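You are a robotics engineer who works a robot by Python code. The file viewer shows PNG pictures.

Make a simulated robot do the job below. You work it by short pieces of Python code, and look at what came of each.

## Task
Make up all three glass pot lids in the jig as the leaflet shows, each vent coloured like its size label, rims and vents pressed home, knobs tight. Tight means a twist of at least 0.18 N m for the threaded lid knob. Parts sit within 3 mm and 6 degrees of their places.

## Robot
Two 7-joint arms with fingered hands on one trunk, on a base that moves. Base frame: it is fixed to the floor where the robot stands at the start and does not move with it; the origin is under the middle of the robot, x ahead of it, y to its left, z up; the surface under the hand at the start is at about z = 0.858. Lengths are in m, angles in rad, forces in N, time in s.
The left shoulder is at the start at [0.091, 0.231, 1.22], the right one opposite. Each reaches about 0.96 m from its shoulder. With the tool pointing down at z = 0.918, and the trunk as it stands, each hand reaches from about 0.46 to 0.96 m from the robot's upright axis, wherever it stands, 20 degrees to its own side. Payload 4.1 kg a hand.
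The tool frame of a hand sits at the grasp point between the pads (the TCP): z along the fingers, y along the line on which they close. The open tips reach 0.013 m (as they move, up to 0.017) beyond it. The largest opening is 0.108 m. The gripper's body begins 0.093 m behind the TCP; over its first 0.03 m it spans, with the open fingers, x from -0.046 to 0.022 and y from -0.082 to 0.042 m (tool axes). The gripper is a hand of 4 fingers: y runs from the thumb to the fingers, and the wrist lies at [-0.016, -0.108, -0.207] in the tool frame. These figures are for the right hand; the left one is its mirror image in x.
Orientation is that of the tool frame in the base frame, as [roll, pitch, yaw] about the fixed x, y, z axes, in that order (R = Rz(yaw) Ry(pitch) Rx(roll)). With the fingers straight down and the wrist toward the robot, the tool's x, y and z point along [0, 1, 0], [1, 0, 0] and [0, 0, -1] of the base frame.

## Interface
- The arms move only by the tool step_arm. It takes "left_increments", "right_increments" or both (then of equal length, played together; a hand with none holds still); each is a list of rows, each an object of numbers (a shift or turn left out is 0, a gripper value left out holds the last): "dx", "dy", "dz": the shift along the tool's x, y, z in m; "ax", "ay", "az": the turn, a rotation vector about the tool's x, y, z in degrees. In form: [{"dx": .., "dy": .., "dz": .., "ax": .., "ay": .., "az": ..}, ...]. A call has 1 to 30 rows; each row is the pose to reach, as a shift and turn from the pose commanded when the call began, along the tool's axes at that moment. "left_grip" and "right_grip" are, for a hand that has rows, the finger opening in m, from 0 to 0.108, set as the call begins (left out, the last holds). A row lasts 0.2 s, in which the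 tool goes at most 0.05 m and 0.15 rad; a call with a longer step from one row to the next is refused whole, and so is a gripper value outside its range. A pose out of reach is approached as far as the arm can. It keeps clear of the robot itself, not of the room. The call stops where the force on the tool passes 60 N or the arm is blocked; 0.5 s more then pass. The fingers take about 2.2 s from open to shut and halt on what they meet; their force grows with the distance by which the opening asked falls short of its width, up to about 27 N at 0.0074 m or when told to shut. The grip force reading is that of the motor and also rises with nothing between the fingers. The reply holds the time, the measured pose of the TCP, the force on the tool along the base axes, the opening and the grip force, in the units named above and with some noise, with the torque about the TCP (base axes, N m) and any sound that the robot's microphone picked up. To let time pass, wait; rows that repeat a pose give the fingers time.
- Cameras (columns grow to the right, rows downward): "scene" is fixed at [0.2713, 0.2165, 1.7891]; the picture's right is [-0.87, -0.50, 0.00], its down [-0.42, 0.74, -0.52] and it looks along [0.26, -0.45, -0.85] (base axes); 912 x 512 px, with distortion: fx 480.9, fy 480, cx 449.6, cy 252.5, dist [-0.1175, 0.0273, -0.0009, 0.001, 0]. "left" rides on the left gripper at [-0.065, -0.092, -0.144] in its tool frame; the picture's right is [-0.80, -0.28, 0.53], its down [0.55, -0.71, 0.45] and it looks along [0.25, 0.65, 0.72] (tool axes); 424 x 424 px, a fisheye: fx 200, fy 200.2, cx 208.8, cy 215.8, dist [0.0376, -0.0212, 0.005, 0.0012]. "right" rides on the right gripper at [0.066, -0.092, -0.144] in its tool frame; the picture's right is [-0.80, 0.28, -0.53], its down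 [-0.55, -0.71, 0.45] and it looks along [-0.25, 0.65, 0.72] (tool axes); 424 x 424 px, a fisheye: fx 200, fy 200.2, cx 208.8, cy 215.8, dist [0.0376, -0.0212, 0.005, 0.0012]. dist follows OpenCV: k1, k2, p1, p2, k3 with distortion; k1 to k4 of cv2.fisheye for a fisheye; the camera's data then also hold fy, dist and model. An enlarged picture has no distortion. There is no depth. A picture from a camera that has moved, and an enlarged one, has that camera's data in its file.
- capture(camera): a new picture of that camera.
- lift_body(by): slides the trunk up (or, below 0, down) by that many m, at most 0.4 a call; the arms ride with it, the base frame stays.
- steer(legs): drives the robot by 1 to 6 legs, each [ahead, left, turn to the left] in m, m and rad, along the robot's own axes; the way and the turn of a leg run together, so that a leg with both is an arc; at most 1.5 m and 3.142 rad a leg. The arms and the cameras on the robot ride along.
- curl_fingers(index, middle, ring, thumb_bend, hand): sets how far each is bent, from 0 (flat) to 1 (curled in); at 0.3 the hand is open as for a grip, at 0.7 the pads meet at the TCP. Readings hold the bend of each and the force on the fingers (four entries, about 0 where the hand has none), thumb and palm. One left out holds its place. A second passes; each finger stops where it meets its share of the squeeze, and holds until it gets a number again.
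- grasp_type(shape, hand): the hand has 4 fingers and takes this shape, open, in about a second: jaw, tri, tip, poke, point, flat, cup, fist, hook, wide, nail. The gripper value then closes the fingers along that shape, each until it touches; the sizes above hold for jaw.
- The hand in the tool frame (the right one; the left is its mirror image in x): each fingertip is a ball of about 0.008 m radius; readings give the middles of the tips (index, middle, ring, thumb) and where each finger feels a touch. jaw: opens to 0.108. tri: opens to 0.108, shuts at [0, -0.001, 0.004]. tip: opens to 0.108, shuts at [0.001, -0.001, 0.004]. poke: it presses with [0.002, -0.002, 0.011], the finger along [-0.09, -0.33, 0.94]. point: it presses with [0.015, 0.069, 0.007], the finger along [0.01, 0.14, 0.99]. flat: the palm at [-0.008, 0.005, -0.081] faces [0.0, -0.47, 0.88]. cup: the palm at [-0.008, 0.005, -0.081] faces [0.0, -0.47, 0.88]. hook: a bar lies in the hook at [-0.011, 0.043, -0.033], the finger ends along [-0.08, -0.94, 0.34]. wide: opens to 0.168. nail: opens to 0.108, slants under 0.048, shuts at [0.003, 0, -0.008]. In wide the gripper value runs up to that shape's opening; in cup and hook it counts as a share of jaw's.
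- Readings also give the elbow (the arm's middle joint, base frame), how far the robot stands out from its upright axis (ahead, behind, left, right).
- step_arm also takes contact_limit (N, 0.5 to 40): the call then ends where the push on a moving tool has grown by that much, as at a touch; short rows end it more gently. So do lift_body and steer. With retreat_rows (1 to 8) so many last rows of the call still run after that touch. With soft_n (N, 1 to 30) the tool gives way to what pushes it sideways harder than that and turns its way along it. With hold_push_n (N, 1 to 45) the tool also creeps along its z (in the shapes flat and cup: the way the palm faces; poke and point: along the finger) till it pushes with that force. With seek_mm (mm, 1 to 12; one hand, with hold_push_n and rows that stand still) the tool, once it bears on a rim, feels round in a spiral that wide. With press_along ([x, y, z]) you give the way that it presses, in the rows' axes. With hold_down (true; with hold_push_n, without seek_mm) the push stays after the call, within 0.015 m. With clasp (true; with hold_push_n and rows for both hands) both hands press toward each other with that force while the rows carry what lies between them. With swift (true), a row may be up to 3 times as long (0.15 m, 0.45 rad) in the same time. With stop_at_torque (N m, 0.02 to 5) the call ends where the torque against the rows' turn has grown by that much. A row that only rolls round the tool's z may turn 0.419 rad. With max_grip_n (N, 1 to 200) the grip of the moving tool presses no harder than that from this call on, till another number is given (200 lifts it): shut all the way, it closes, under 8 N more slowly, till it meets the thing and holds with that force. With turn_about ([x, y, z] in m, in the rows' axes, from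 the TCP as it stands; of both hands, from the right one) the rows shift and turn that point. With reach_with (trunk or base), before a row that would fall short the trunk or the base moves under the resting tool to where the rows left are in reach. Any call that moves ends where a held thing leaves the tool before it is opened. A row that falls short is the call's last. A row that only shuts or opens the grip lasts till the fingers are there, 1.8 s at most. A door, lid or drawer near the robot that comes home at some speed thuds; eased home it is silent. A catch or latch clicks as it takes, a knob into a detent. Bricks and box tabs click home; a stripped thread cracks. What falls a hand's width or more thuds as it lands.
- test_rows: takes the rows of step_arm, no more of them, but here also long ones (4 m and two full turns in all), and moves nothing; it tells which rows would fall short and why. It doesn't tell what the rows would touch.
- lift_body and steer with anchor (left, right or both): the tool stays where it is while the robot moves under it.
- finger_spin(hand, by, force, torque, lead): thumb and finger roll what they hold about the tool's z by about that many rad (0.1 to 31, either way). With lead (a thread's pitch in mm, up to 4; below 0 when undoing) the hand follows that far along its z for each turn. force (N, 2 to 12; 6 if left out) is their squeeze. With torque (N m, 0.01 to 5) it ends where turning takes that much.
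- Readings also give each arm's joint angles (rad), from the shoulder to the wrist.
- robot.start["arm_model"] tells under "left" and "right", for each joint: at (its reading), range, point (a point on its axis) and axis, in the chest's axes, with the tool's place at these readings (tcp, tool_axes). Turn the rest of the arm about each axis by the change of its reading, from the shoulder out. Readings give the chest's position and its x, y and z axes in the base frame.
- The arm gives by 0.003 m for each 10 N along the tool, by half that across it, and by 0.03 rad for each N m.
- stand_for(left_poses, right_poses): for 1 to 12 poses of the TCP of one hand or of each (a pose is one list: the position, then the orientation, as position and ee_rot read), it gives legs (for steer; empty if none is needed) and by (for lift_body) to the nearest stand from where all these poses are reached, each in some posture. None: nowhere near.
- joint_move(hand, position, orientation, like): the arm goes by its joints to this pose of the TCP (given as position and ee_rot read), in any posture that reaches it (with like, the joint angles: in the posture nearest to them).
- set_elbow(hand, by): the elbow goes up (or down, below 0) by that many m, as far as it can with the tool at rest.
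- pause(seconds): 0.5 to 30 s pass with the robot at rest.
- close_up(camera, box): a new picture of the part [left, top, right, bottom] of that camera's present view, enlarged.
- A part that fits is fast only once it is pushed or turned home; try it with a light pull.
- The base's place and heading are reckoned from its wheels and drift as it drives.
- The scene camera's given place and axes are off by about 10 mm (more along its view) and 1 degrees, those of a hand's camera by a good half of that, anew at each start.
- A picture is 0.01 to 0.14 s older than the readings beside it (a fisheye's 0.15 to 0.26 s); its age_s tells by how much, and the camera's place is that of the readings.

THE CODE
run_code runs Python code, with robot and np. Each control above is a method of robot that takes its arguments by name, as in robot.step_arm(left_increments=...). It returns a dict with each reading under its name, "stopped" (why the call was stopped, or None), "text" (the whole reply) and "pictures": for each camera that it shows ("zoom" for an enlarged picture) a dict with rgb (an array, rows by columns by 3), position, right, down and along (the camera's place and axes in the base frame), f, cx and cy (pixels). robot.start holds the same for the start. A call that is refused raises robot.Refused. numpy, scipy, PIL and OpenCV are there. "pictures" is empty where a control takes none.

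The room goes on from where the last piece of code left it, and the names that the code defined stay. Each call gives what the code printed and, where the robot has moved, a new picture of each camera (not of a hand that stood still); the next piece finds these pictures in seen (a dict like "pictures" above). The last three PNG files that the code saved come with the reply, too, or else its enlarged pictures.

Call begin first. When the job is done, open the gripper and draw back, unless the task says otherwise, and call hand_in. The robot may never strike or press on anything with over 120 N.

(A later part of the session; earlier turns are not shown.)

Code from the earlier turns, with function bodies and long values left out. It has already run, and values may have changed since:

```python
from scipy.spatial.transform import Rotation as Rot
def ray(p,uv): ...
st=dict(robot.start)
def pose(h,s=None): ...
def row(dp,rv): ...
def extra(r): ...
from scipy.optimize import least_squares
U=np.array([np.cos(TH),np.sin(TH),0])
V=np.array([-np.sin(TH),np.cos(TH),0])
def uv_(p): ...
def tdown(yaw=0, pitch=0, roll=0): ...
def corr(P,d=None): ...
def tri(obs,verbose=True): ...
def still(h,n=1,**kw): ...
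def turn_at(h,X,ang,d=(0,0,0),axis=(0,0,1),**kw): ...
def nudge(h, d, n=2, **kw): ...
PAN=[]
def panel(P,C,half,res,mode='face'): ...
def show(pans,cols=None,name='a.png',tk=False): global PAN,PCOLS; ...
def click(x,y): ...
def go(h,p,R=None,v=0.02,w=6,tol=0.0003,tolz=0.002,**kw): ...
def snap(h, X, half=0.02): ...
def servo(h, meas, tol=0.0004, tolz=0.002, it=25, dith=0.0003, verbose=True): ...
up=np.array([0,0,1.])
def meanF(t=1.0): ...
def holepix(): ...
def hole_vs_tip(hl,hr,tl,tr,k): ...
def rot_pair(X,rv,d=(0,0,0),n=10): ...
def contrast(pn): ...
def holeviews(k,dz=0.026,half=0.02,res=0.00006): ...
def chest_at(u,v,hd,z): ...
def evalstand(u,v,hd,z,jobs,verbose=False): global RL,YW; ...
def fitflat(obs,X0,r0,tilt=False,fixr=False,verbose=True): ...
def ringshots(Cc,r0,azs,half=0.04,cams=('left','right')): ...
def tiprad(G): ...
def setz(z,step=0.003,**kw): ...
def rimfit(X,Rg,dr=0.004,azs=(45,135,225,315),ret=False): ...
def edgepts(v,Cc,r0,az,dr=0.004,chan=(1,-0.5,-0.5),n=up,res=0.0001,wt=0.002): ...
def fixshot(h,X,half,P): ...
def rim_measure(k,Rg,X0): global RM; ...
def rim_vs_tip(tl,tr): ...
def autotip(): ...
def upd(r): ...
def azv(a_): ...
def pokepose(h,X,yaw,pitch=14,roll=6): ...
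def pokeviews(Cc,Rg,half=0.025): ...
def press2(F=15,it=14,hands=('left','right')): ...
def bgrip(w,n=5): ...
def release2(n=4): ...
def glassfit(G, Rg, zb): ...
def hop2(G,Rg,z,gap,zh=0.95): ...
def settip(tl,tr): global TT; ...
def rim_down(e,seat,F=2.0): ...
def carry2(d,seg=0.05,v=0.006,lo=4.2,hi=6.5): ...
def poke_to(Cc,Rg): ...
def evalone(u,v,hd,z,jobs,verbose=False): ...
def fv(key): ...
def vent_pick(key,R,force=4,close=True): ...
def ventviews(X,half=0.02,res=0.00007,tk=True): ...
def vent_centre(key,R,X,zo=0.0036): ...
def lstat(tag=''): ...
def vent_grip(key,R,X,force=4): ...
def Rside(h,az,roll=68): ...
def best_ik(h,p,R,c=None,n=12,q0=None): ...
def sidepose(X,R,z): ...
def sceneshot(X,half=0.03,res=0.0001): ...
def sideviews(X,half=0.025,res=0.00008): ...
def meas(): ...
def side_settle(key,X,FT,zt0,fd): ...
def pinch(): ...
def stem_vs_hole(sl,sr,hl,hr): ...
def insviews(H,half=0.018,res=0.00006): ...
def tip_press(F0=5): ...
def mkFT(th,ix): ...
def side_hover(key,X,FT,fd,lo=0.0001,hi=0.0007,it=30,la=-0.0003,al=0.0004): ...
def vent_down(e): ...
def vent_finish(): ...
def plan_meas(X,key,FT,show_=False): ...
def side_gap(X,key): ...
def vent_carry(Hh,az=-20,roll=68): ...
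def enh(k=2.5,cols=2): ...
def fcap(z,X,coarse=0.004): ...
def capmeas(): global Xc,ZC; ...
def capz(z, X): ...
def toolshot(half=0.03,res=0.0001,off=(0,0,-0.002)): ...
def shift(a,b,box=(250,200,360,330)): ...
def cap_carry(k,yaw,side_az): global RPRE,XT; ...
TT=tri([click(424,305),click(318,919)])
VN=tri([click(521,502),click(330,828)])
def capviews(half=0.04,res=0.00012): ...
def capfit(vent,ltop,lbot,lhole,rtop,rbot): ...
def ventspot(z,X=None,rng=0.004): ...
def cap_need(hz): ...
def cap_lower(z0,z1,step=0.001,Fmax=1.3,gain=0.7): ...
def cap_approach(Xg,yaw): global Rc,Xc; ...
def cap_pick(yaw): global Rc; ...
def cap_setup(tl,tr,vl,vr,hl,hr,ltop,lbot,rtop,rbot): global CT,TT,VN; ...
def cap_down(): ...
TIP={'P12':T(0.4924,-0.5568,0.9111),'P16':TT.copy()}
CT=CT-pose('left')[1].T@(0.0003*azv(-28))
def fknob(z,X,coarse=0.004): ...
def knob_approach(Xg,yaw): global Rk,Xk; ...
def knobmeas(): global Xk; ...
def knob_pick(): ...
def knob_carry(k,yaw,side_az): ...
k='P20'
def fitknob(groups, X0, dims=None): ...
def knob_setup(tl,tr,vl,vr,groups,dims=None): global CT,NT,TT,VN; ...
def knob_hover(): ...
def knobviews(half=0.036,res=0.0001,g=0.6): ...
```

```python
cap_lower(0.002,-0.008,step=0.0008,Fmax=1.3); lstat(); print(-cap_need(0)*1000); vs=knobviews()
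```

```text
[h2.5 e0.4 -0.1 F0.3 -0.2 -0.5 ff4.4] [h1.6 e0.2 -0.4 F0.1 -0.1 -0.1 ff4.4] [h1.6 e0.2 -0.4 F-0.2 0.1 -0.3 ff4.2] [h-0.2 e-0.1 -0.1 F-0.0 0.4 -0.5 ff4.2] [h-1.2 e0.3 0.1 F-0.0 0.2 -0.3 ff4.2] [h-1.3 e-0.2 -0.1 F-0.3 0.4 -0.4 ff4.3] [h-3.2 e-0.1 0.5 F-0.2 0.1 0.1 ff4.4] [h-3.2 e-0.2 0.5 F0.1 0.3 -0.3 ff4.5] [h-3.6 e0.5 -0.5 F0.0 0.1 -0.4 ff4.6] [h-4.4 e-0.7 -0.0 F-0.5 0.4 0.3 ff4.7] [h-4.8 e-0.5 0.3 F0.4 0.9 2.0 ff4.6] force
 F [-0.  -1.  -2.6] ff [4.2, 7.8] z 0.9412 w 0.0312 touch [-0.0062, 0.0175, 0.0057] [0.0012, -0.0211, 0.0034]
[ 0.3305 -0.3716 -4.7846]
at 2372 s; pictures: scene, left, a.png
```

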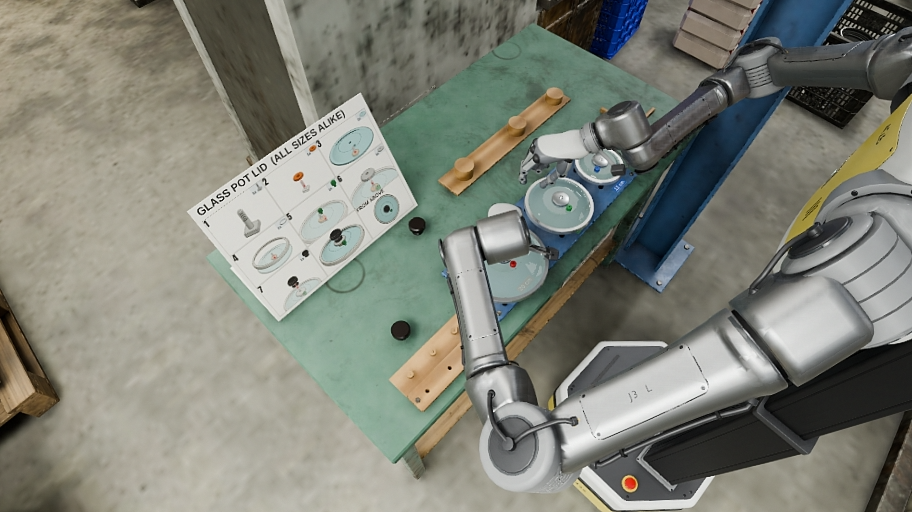

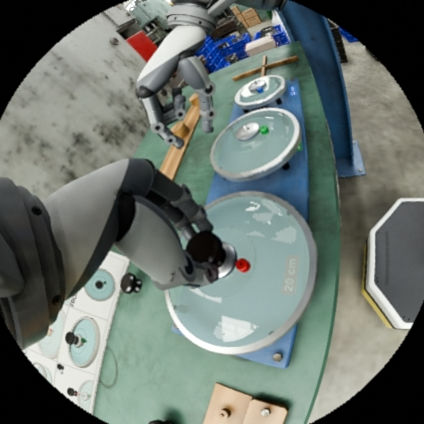

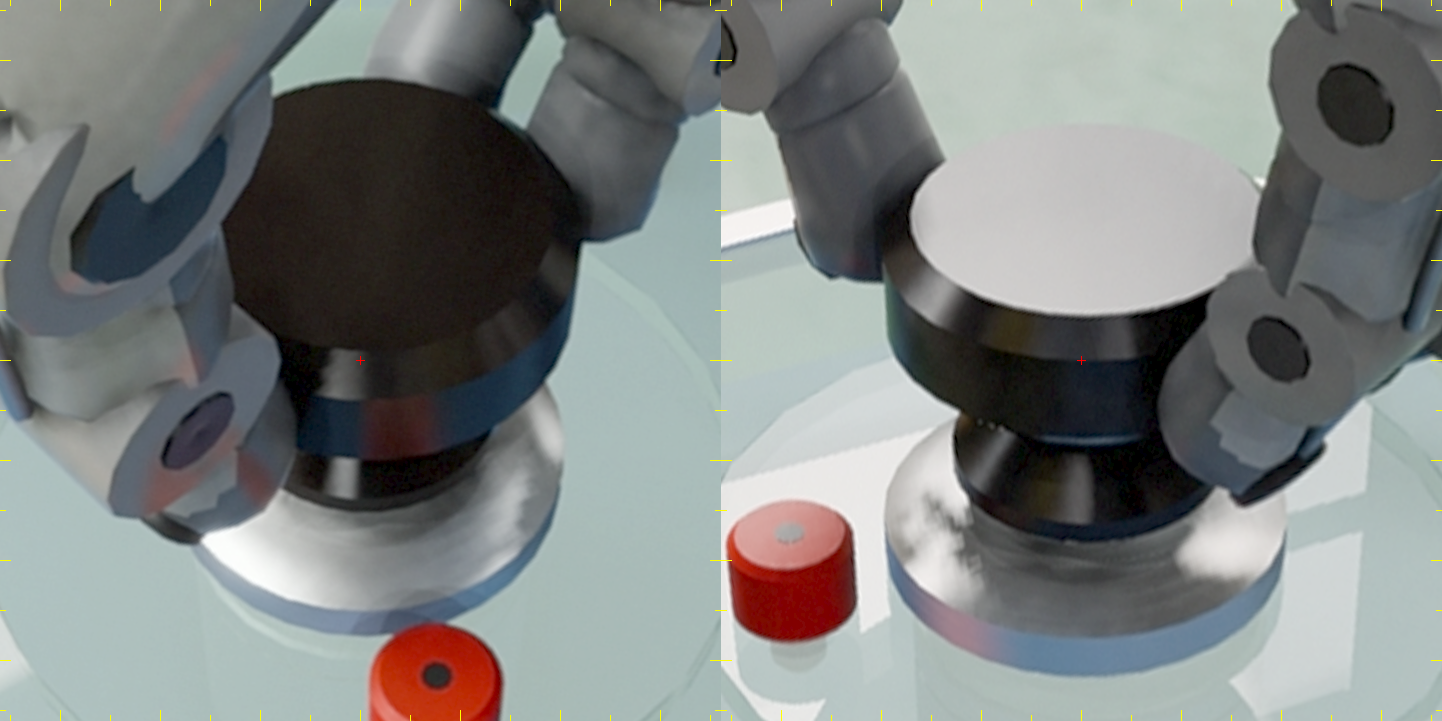

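```python
def meanT(n=6,h='left'):
    Ts=[];Fs=[]
    for i in range(n):
        upd(robot.pause(seconds=0.5)); Ts.append(st[h+'_wrist_torque']); Fs.append(st[h+'_mean force'])
    return np.mean(Ts,0),np.mean(Fs,0)
def kturn(ang,step=5,drop=0.0,h='left',C=None,**kw):
    p,R=pose(h); ax=R.T@np.array([0,0,-1.]); n=int(np.ceil(abs(ang)/step)); c=np.array(CT if C is None else C,float)
    c=c-ax*(c@ax)
    rows=[row(ax*drop*(i+1)/n,ax*ang*(i+1)/n) for i in range(n)]
    r=upd(robot.step_arm(**{h+'_increments':rows},turn_about=[float(x) for x in c],**kw)); p2,R2=pose(h)
    print('turned %.1f'%(-np.degrees(Rot.from_matrix(R2@R.T).as_rotvec()[2])),'axis moved',(uv_(p2+R2@c-p-R@c)*1000).round(1),'F',st[h+'_ft_force'],'T',st[h+'_wrist_torque'],'ff',st[h+'_finger forces'],'|',r['stopped']); extra(r); return r
T0,F0=meanT(4); print(T0,F0)
r=kturn(60,4,hold_push_n=3,stop_at_torque=0.12); print(meanT(4),st['left_joint angles'],uv_(np.array(st['left_elbow']))); vs=knobviews()
```

```text
[ 0.0025  0.0275 -0.015 ] [0.215  0.305  1.9175]
turned 59.8 axis moved [ 0.2 -1.5 -0.9] F [1.9, 0.9, 2.5] T [0.04, -0.08, 0.04] ff [3.1, 4.2, 0.0, 0.0, 8.8, 0.0] | None
(array([ 0.0525, -0.0425,  0.01  ]), array([2.335 , 0.6475, 2.7375])) [0.552, 0.824, -0.787, 1.381, -1.454, 1.309, 1.51] [0.2782 0.1096 1.1982]
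at 2381 s; pictures: scene, left, a.png
```

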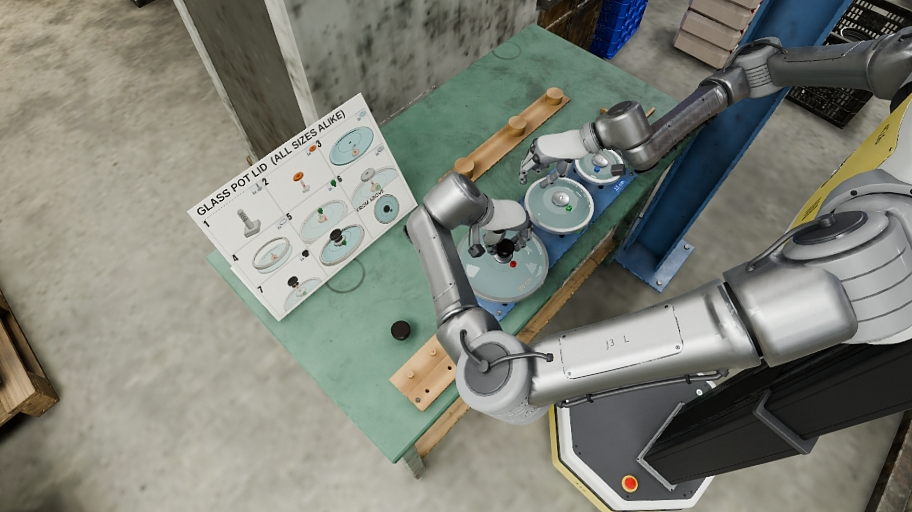

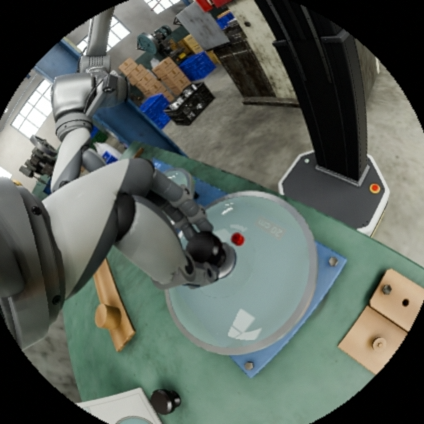

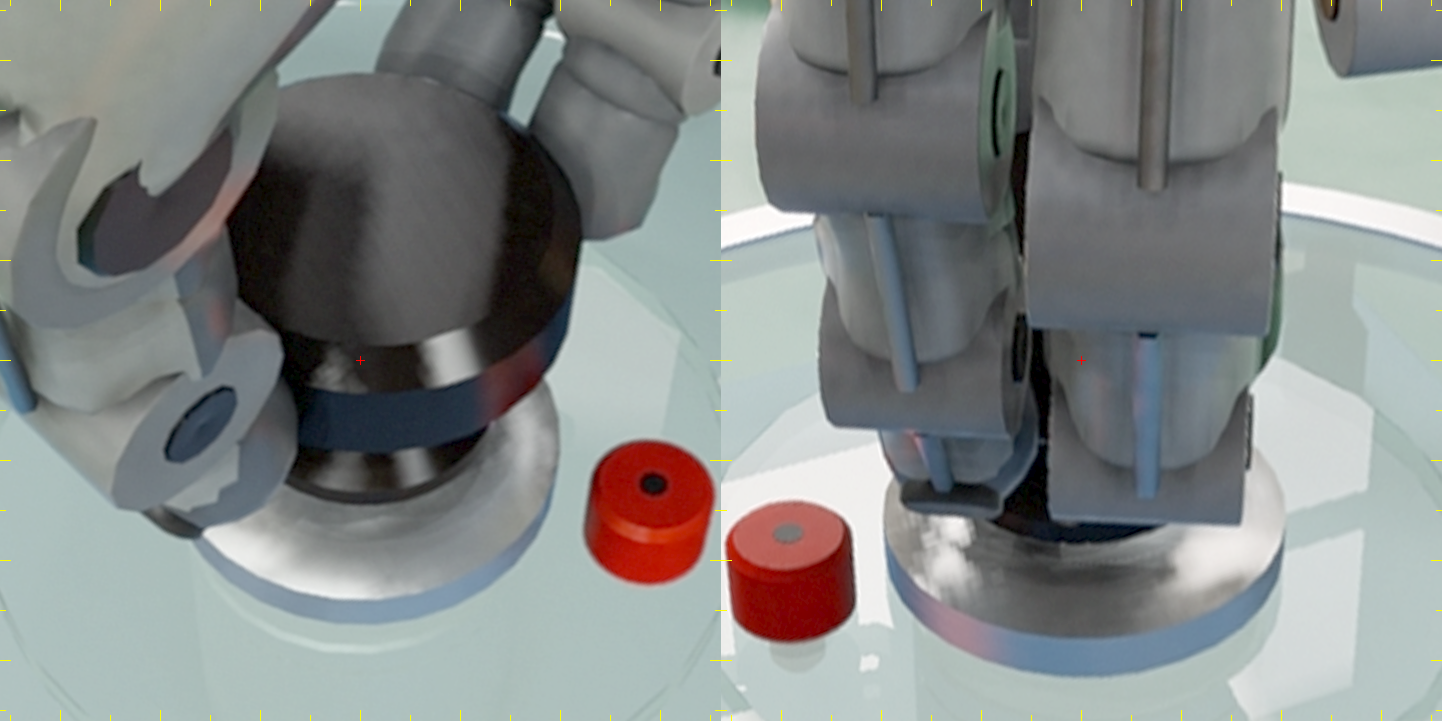

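```python
def relieve(k_=0.00022,h='left'):
    F=meanF(0.5)[0 if h=='left' else 1]; d=np.r_[F[:2]*k_,0]
    if np.linalg.norm(d)>0.0003: nudge(h,d,1)
    return F
relieve()
r=kturn(50,4,hold_push_n=3,stop_at_torque=0.12); print(meanT(4),st['left_joint angles'],uv_(np.array(st['left_elbow'])))
z0=pose('left')[0][2]
for i in range(4):
    nudge('left',[0,0,0.0007],1); F=meanF(0.5)[0]; print(F,round((pose('left')[0][2]-z0)*1000,1))
    if F[2]<-1.5: break
vs=knobviews()
```

```text
turned 49.8 axis moved [-0.7  1.9  1.3] F [2.1, -1.9, 1.8] T [0.03, -0.09, 0.04] ff [3.6, 4.6, 0.1, 0.0, 8.7, 0.0] | None
(array([-0.0025, -0.0875,  0.0275]), array([ 2.6625, -0.3775,  2.435 ])) [0.794, 0.707, -1.014, 1.178, -1.517, 1.716, 0.834] [0.3541 0.0482 1.2251]
[ 2.41 -0.66  1.34] 0.4
[ 0.79 -0.56 -1.2 ] 0.7
[ 1.01 -0.01 -4.05] 1.7
at 2392 s; pictures: scene, left, a.png
```

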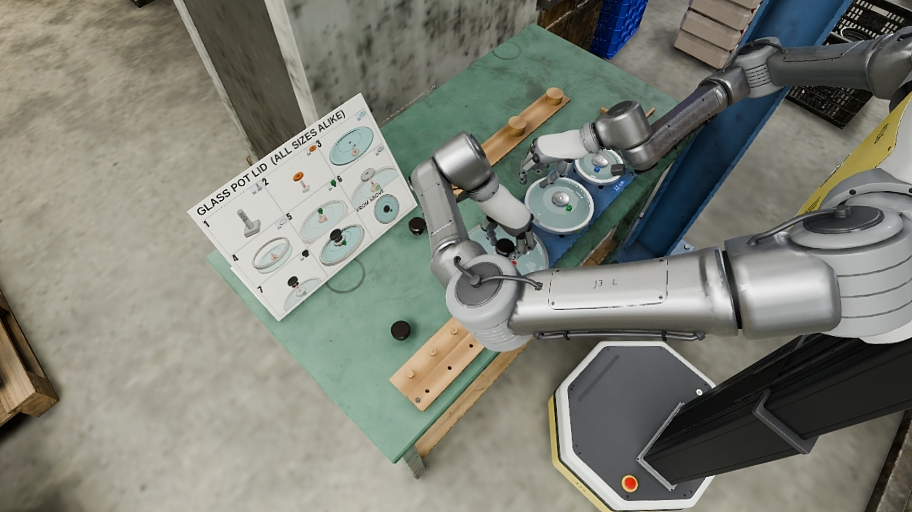

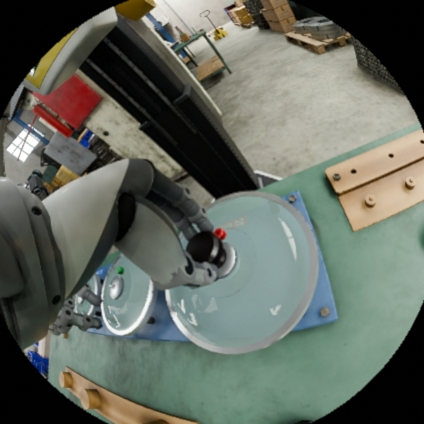

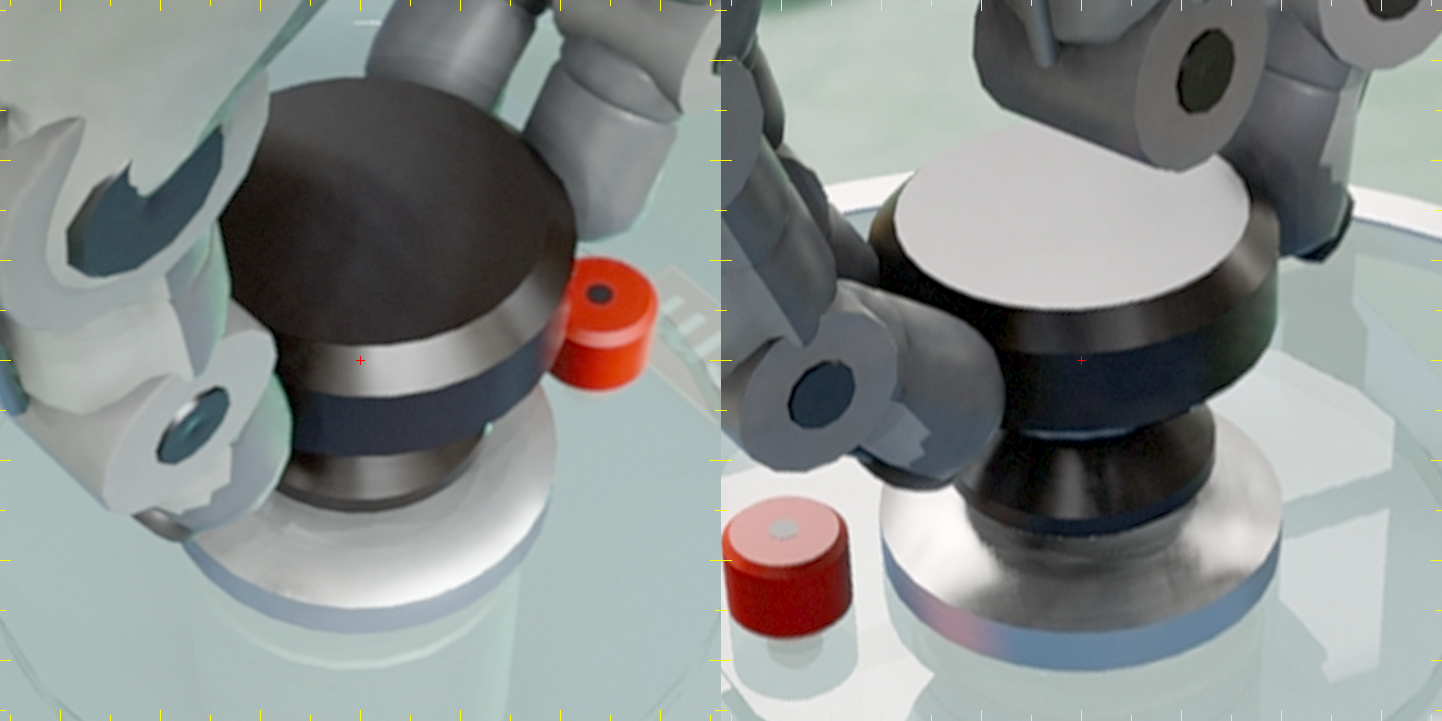

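```python
for i in range(4):
    nudge('left',[0,0,-0.0006],1); F=meanF(0.5)[0]; print(F)
    if F[2]>-0.3: break
TURN=110.
def kback(yaw0,hz):
    still('left',1,grip=0.050)
    p,R=pose('left'); yaw=np.degrees(np.arctan2(R[:,1]@V,R[:,1]@U)); yaw=yaw-360 if yaw>90 else yaw
    p,R=pose('left'); ax=R.T@np.array([0,0,-1.]); ang=yaw-yaw0; n=int(np.ceil(abs(ang)/7)); c=CT-ax*(CT@ax)
    r=upd(robot.step_arm(left_increments=[row([0,0,0],ax*ang*(i+1)/n) for i in range(n)],turn_about=[float(x) for x in c]))
    assert not r['stopped'],r['stopped']
    go('left',pose('left')[0],tdown(yaw0,0.5),tol=0)
    servo('left',lambda:cap_need(hz),tol=0.0006,tolz=0.0008,it=6,verbose=False)
def kgrip(f=8):
    still('left',2,grip=0.0,max_grip_n=f); F=relieve(); print('grip F',F.round(1),'ff',st['left_finger forces'],'touch z',[None if t is None else t[2] for t in st['left_touch']])
def stroke(yaw0=-55,span=110,lim=0.12):
    global TURN
    kback(yaw0,-0.0048-min(TURN/360*0.001,0.0038)); kgrip(); R=pose('left')[1]
    r=kturn(span,5,hold_push_n=2.5,stop_at_torque=lim); TURN+=-np.degrees(Rot.from_matrix(pose('left')[1]@R.T).as_rotvec()[2]); print('total',round(TURN)); return r
r=stroke(); print(meanT(3)); vs=knobviews()
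```

```text
[ 1.97  0.46 -2.16]
[ 2.78  0.63 -0.66]
[1.31 0.74 2.37]
grip F [ 0.   0.1 -0.1] ff [4.7, 3.4, 0.1, 0.1, 8.1, 0.0] touch z [0.0048, 0.0042, None, 0.003]
turned 110.4 axis moved [ 2.5 -0.6 -0.9] F [4.0, -0.2, 2.1] T [-0.01, -0.09, 0.04] ff [3.7, 2.5, 0.1, 0.0, 10.5, 0.0] | None
total 220
(array([ 0.0033, -0.1367,  0.0333]), array([3.9033, 0.7467, 2.5367]))
at 2411 s; pictures: scene, a.png
```

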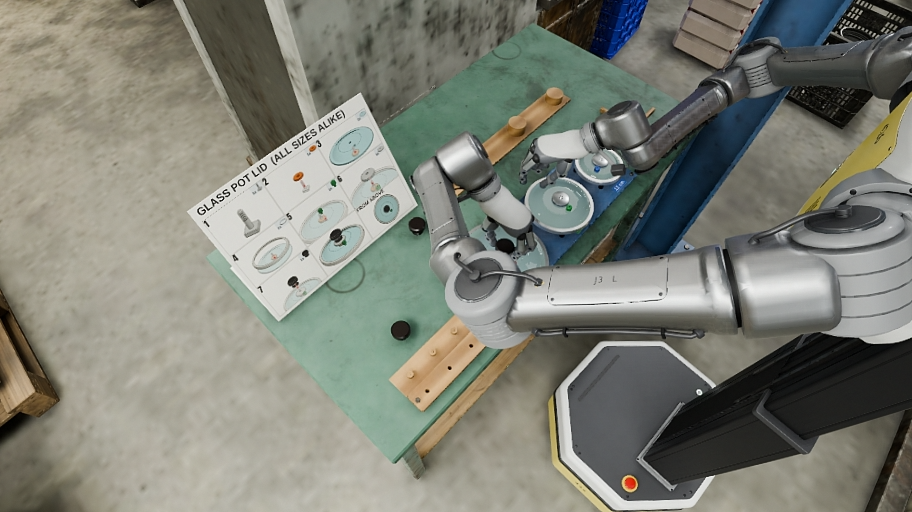

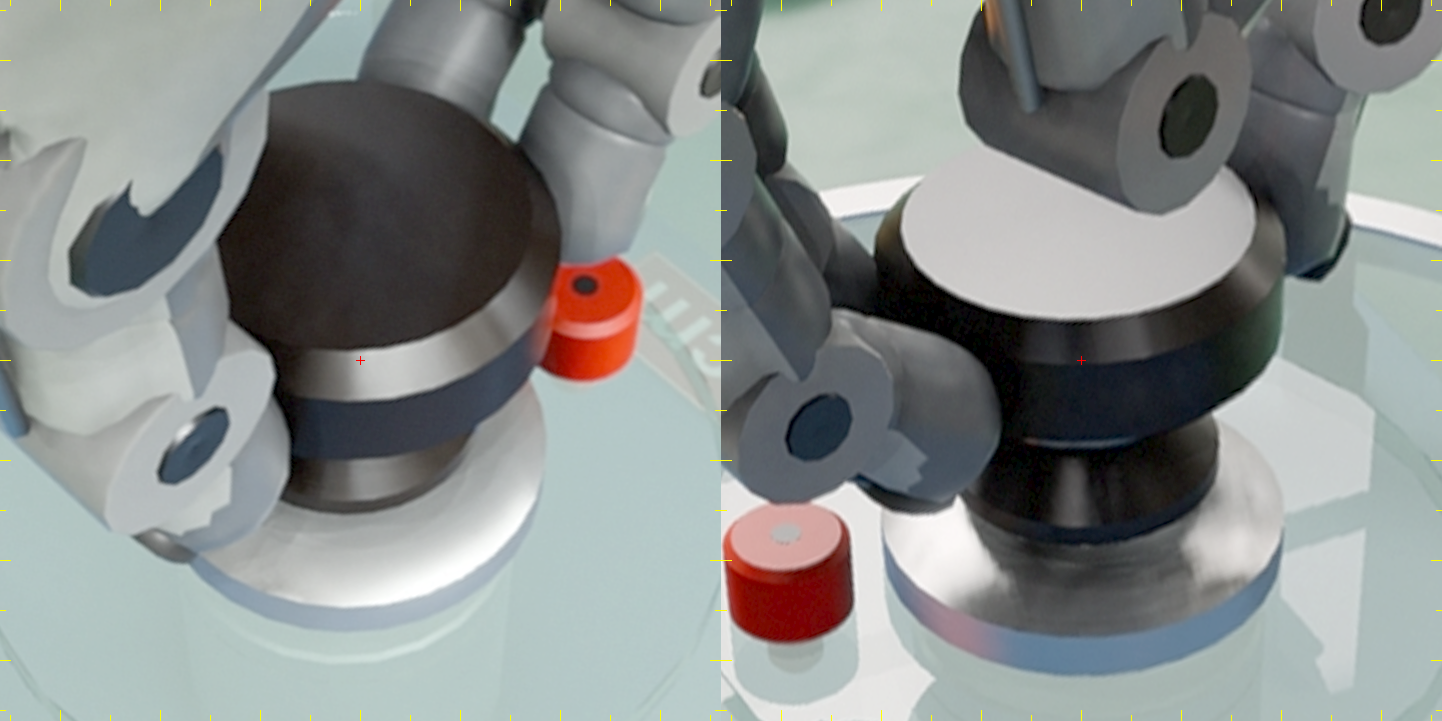

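```python
DXY=np.array([0.0012,0.0003,0.])
def kturn(ang,step=5,dxy=(0,0,0),h='left',C=None,**kw):
    p,R=pose(h); ax=R.T@np.array([0,0,-1.]); n=int(np.ceil(abs(ang)/step)); c=np.array(CT if C is None else C,float)
    c=c-ax*(c@ax); d=R.T@np.array(dxy,float)
    rows=[row(d*(i+1)/n,ax*ang*(i+1)/n) for i in range(n)]
    r=upd(robot.step_arm(**{h+'_increments':rows},turn_about=[float(x) for x in c],**kw)); p2,R2=pose(h)
    print('turned %.1f'%(-np.degrees(Rot.from_matrix(R2@R.T).as_rotvec()[2])),'F',st[h+'_ft_force'],'T',st[h+'_wrist_torque'],'ff',st[h+'_finger forces'],'z %.4f'%p2[2],'|',r['stopped']); extra(r); return r
def stroke(yaw0=-55,span=110,lim=0.12):
    global TURN,DXY
    kback(yaw0,H0K-min(TURN/360*0.001,0.0038)); kgrip(); R=pose('left')[1]
    r=kturn(span,5,DXY*span/110,hold_push_n=2.5,stop_at_torque=lim); TURN+=-np.degrees(Rot.from_matrix(pose('left')[1]@R.T).as_rotvec()[2])
    F=meanF(0.5)[0]
    if not r['stopped']: DXY=np.clip(DXY+0.00015*np.r_[F[:2],0],-0.003,0.003)
    print('total',round(TURN),F.round(1),(DXY*1000).round(1)); return r
H0K=-0.0045
for i in range(4):
    r=stroke()
    if r['stopped']: break
vs=knobviews()
```

```text
grip F [-0.2 -0.1  0.8] ff [3.7, 2.7, 0.0, 0.1, 5.9, 0.0] touch z [0.0047, 0.0034, None, 0.0027]
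turned 109.9 F [2.5, -1.3, 3.6] T [0.0, -0.01, 0.02] ff [2.9, 2.9, 0.0, 0.1, 8.0, 0.0] z 0.9401 | None
total 330 [1.9 0.8 1.5] [1.5 0.4 0. ]
grip F [-0.  -0.1  0.7] ff [2.9, 3.3, 0.0, 0.0, 5.9, 0.0] touch z [0.0043, 0.0039, None, 0.0026]
turned 110.2 F [0.7, 0.9, 1.3] T [0.02, -0.02, 0.07] ff [3.4, 3.8, 0.1, 0.0, 7.1, 0.1] z 0.9412 | None
total 440 [-0.3  0.6  1.2] [1.4 0.5 0. ]
grip F [-0.6  1.9  0.3] ff [3.8, 2.5, 0.0, 0.0, 7.5, 0.0] touch z [0.0039, 0.0044, None, 0.0031]
turned 110.0 F [1.9, 0.7, 2.8] T [-0.01, 0.0, 0.07] ff [4.0, 2.6, 0.0, 0.1, 8.3, 0.1] z 0.9400 | None
total 550 [1.4 1.  2.3] [1.6 0.7 0. ]
grip F [-0.5  0.4  0.4] ff [2.8, 3.1, 0.0, 0.0, 6.8, 0.0] touch z [0.0052, 0.0038, None, 0.0026]
turned 110.0 F [1.4, 0.8, 3.5] T [-0.02, 0.03, 0.06] ff [3.4, 4.1, 0.0, 0.0, 7.7, 0.0] z 0.9386 | None
total 660 [0.7 0.6 2.8] [1.7 0.8 0. ]
at 2482 s; pictures: scene, a.png
```

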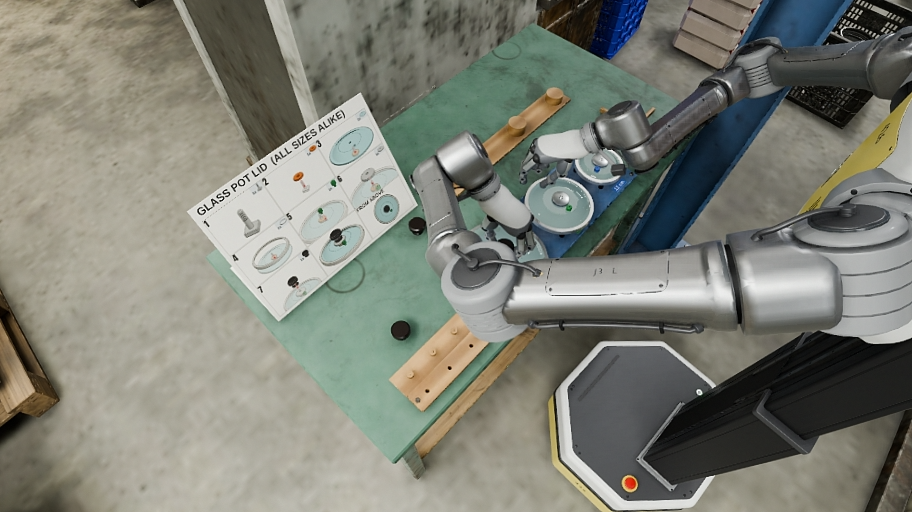

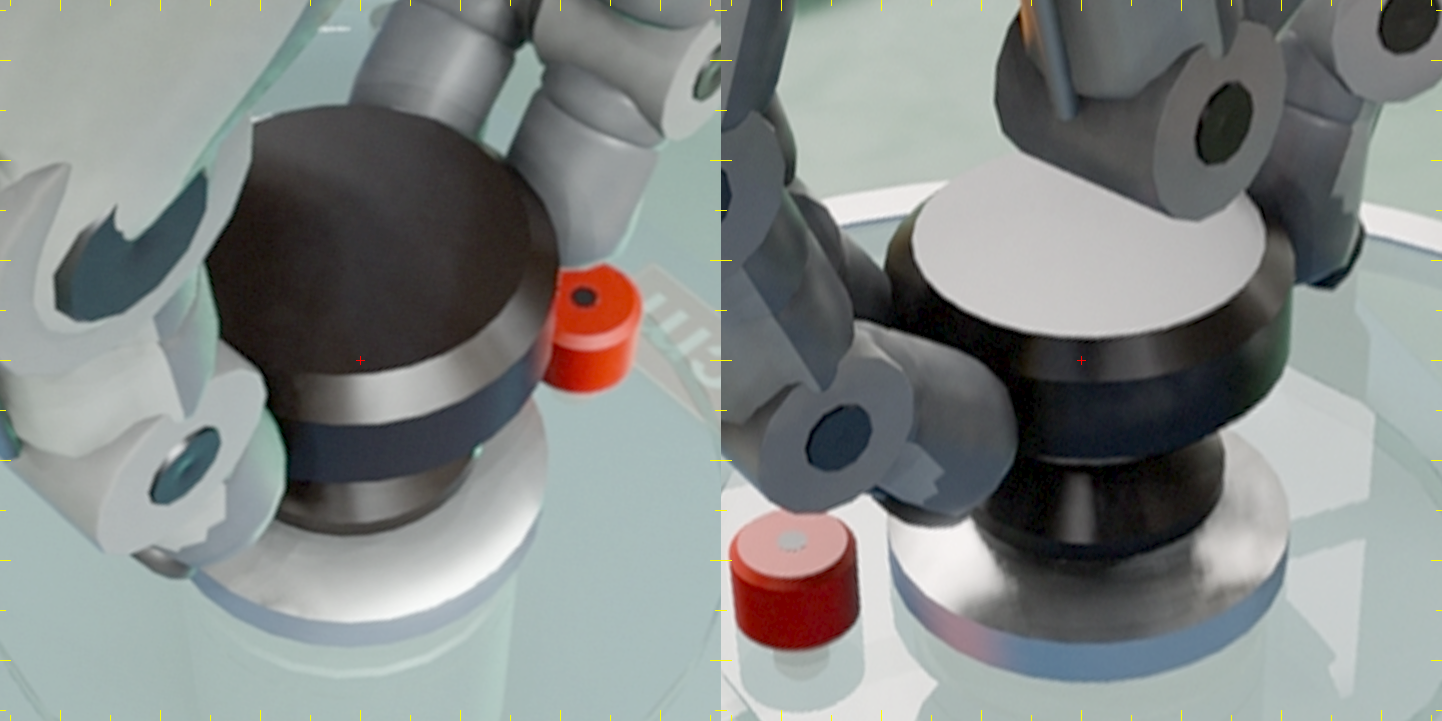

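```python
for i in range(5):
    r=stroke()
    if r['stopped']: break
print(meanT(4)); vs=knobviews()
```

```text
grip F [ 0.1 -0.4  0.4] ff [3.0, 2.4, 0.1, 0.0, 4.8, 0.1] touch z [0.0048, 0.0041, None, 0.0031]
turned 110.1 F [-0.2, 1.2, 1.0] T [0.01, -0.02, 0.02] ff [3.8, 4.0, 0.1, 0.1, 7.0, 0.0] z 0.9377 | None
total 770 [-0.6  0.1  1. ] [1.7 0.8 0. ]
grip F [ 0.2  0.4 -0.2] ff [2.3, 1.9, 0.0, 0.0, 3.9, 0.1] touch z [0.0035, 0.0031, None, 0.002]
turned 110.1 F [1.4, -0.7, 2.0] T [-0.04, -0.01, 0.01] ff [3.2, 3.4, 0.0, 0.1, 6.7, 0.0] z 0.9385 | None
total 881 [ 0.9 -1.2  2.8] [1.8 0.6 0. ]
grip F [ 0.1  0.2 -0. ] ff [2.5, 2.4, 0.0, 0.0, 5.0, 0.0] touch z [0.0034, 0.0043, None, 0.003]
turned 110.2 F [1.7, 0.0, 3.1] T [-0.01, -0.04, 0.03] ff [3.5, 3.3, 0.1, 0.0, 7.9, 0.1] z 0.9388 | None
total 991 [1.1 0.8 2.6] [2.  0.7 0. ]
grip F [-0.6  0.9 -0.4] ff [3.5, 3.1, 0.0, 0.0, 7.5, 0.0] touch z [0.0039, 0.0041, None, 0.0033]
turned 110.2 F [0.1, 0.1, 2.3] T [-0.03, 0.0, 0.03] ff [4.1, 4.2, 0.1, 0.0, 7.6, 0.0] z 0.9377 | None
total 1101 [0.3 0.5 3.2] [2.  0.8 0. ]
grip F [-0.3  0.6  0.6] ff [3.4, 2.6, 0.0, 0.0, 6.9, 0.0] touch z [0.0035, 0.0036, None, 0.0031]
turned 110.2 F [0.5, 0.1, 3.2] T [0.02, 0.03, 0.02] ff [4.2, 3.7, 0.2, 0.0, 7.6, 0.0] z 0.9379 | None
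total 1211 [-0.2 -0.2  2.6] [2.  0.7 0. ]
(array([-0.02  ,  0.0125,  0.02  ]), array([ 0.3775, -0.5725,  2.9925]))
at 2565 s; pictures: scene, a.png
```

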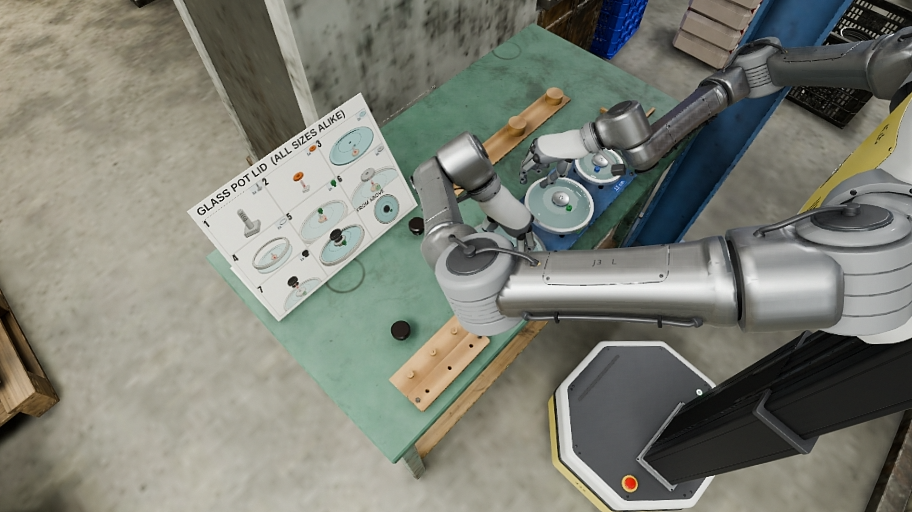

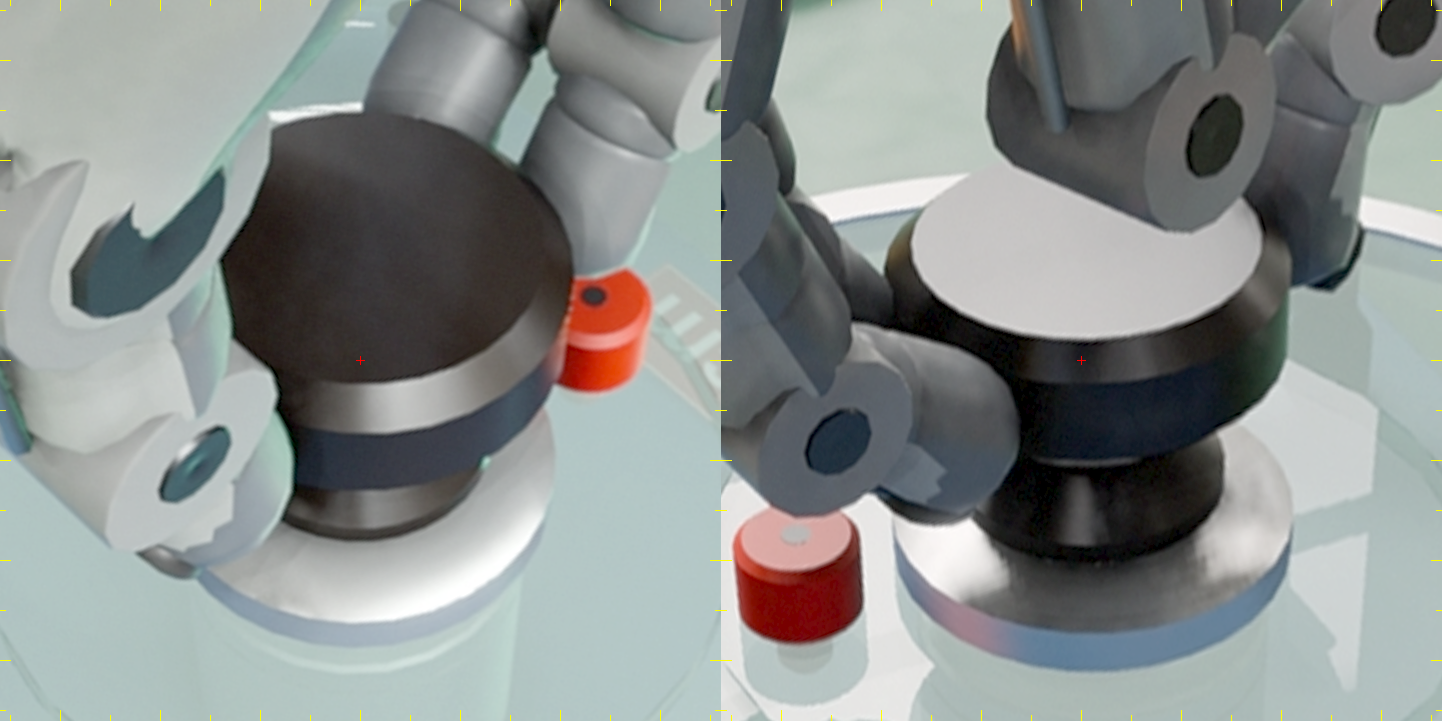

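```python
for i in range(4):
    r=stroke()
    if r['stopped']: break
print(meanT(6),st['left_joint angles'],uv_(np.array(st['left_elbow']))); vs=knobviews()
```

```text
grip F [-0.1  0.2  0.1] ff [2.1, 2.7, 0.0, 0.0, 4.8, 0.0] touch z [0.0034, 0.0046, None, 0.0028]
turned 109.8 F [-0.3, 1.3, 2.5] T [0.02, 0.02, 0.03] ff [3.5, 4.0, 0.0, 0.0, 7.1, 0.1] z 0.9380 | None
total 1321 [-0.9  2.   2.2] [1.8 1.  0. ]
grip F [ 0.3 -1.4  0.2] ff [2.7, 2.6, 0.0, 0.0, 4.2, 0.0] touch z [0.0052, 0.0042, None, 0.0029]
turned 109.5 F [-0.9, 1.1, 2.6] T [-0.03, -0.01, 0.1] ff [3.3, 4.8, 0.1, 0.0, 5.9, 0.1] z 0.9376 | None
total 1431 [-1.1  0.8  2.5] [1.7 1.2 0. ]
grip F [ 0.3 -0.6 -0. ] ff [2.4, 2.7, 0.0, 0.0, 4.4, 0.0] touch z [0.0039, 0.0047, None, 0.0038]
turned 18.3 F [0.9, 0.6, 0.8] T [0.01, 0.02, 0.0] ff [2.9, 3.8, 0.0, 0.0, 7.1, 0.1] z 0.9378 | stopped in row 5 (left hand): the torque grew by the amount asked; the commanded pose is now the measured one
total 1449 [0.1 0.6 1.2] [1.7 1.2 0. ]
(array([0.0133, 0.0133, 0.0317]), array([0.5633, 0.3833, 1.4383])) [0.66, 1.072, -1.182, 1.623, -1.435, 0.592, 2.264] [0.2759 0.1644 1.27  ]
at 2614 s; pictures: scene, left, a.png
```

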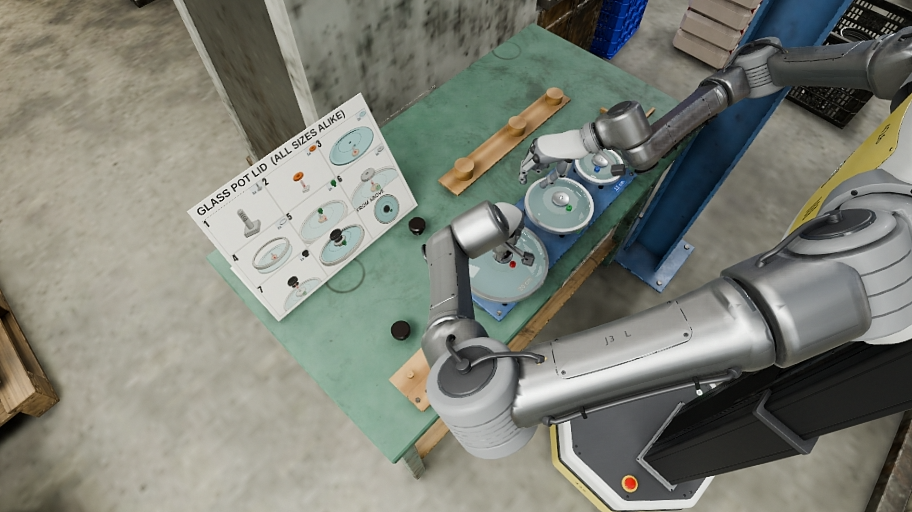

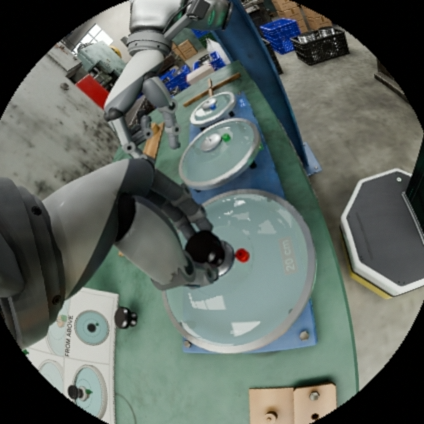

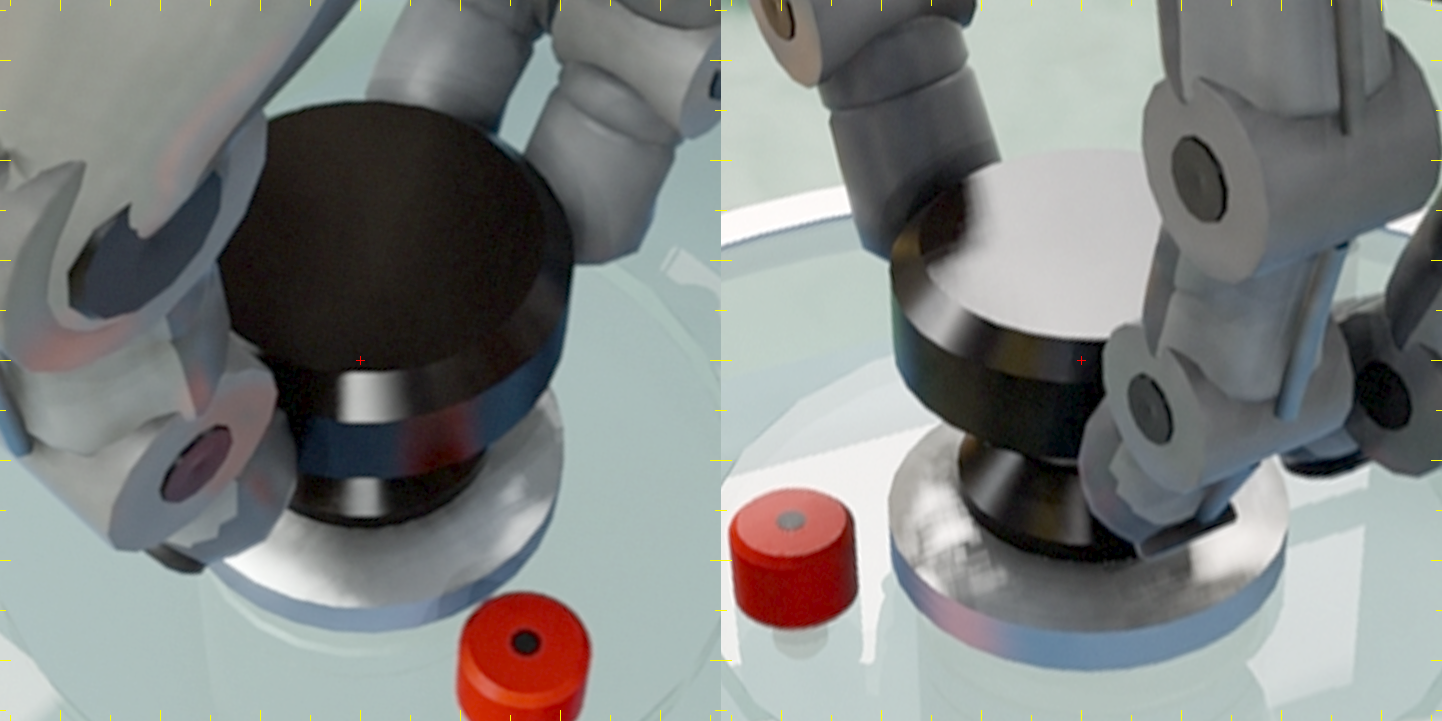

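```python
def ktight(goal=0.25,f=20,maxang=45,step=2.5):
    still('left',3,grip=0.0,max_grip_n=f); upd(robot.pause(seconds=1)); relieve(); print('ff',st['left_finger forces'])
    R0=pose('left')[1]; Tz=0
    for i in range(int(maxang/step)):
        p,R=pose('left'); ax=R.T@np.array([0,0,-1.]); c=CT-ax*(CT@ax); s=step if Tz<goal-0.08 else step*0.6
        r=upd(robot.step_arm(left_increments=[row([0,0,0],ax*s)],turn_about=[float(x) for x in c]))
        Tm,Fm=meanT(3); Tz=Tm[2]+np.cross(-(pose('left')[1]@c),Fm)[2]
        print('%.1f: Tz %.3f F %s %s'%(-np.degrees(Rot.from_matrix(pose('left')[1]@R0.T).as_rotvec()[2]),Tz,Fm.round(1),r['stopped'] or ''))
        if Tz>=goal or r['stopped']: break
        d=np.r_[Fm[:2]*0.00012*(np.linalg.norm(Fm[:2])>2.5),0.0005*np.sign(Fm[2]-2)*(abs(Fm[2]-2)>2.5)]
        if np.linalg.norm(d)>0: nudge('left',d,1)
    Tm,Fm=meanT(10); print('held',Tm.round(3),Fm.round(1),st['left_finger forces']); return Tm[2]
st['heard']=None; ktight(); vs=knobviews()
```

```text
ff [6.0, 5.7, 0.1, 0.1, 12.6, 0.1]
2.0: Tz 0.117 F [ 0.6  1.  -0. ] 
4.4: Tz 0.120 F [ 0.9  1.8 -0.1] 
6.9: Tz 0.241 F [1.3 2.2 0. ] 
8.1: Tz 0.280 F [0.6 1.2 0.2] 
held [-0.009 -0.006  0.231] [0.8 1.1 0.3] [8.3, 8.9, 0.0, 0.0, 19.3, 0.0]
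at 2632 s; pictures: scene, left, a.png
```

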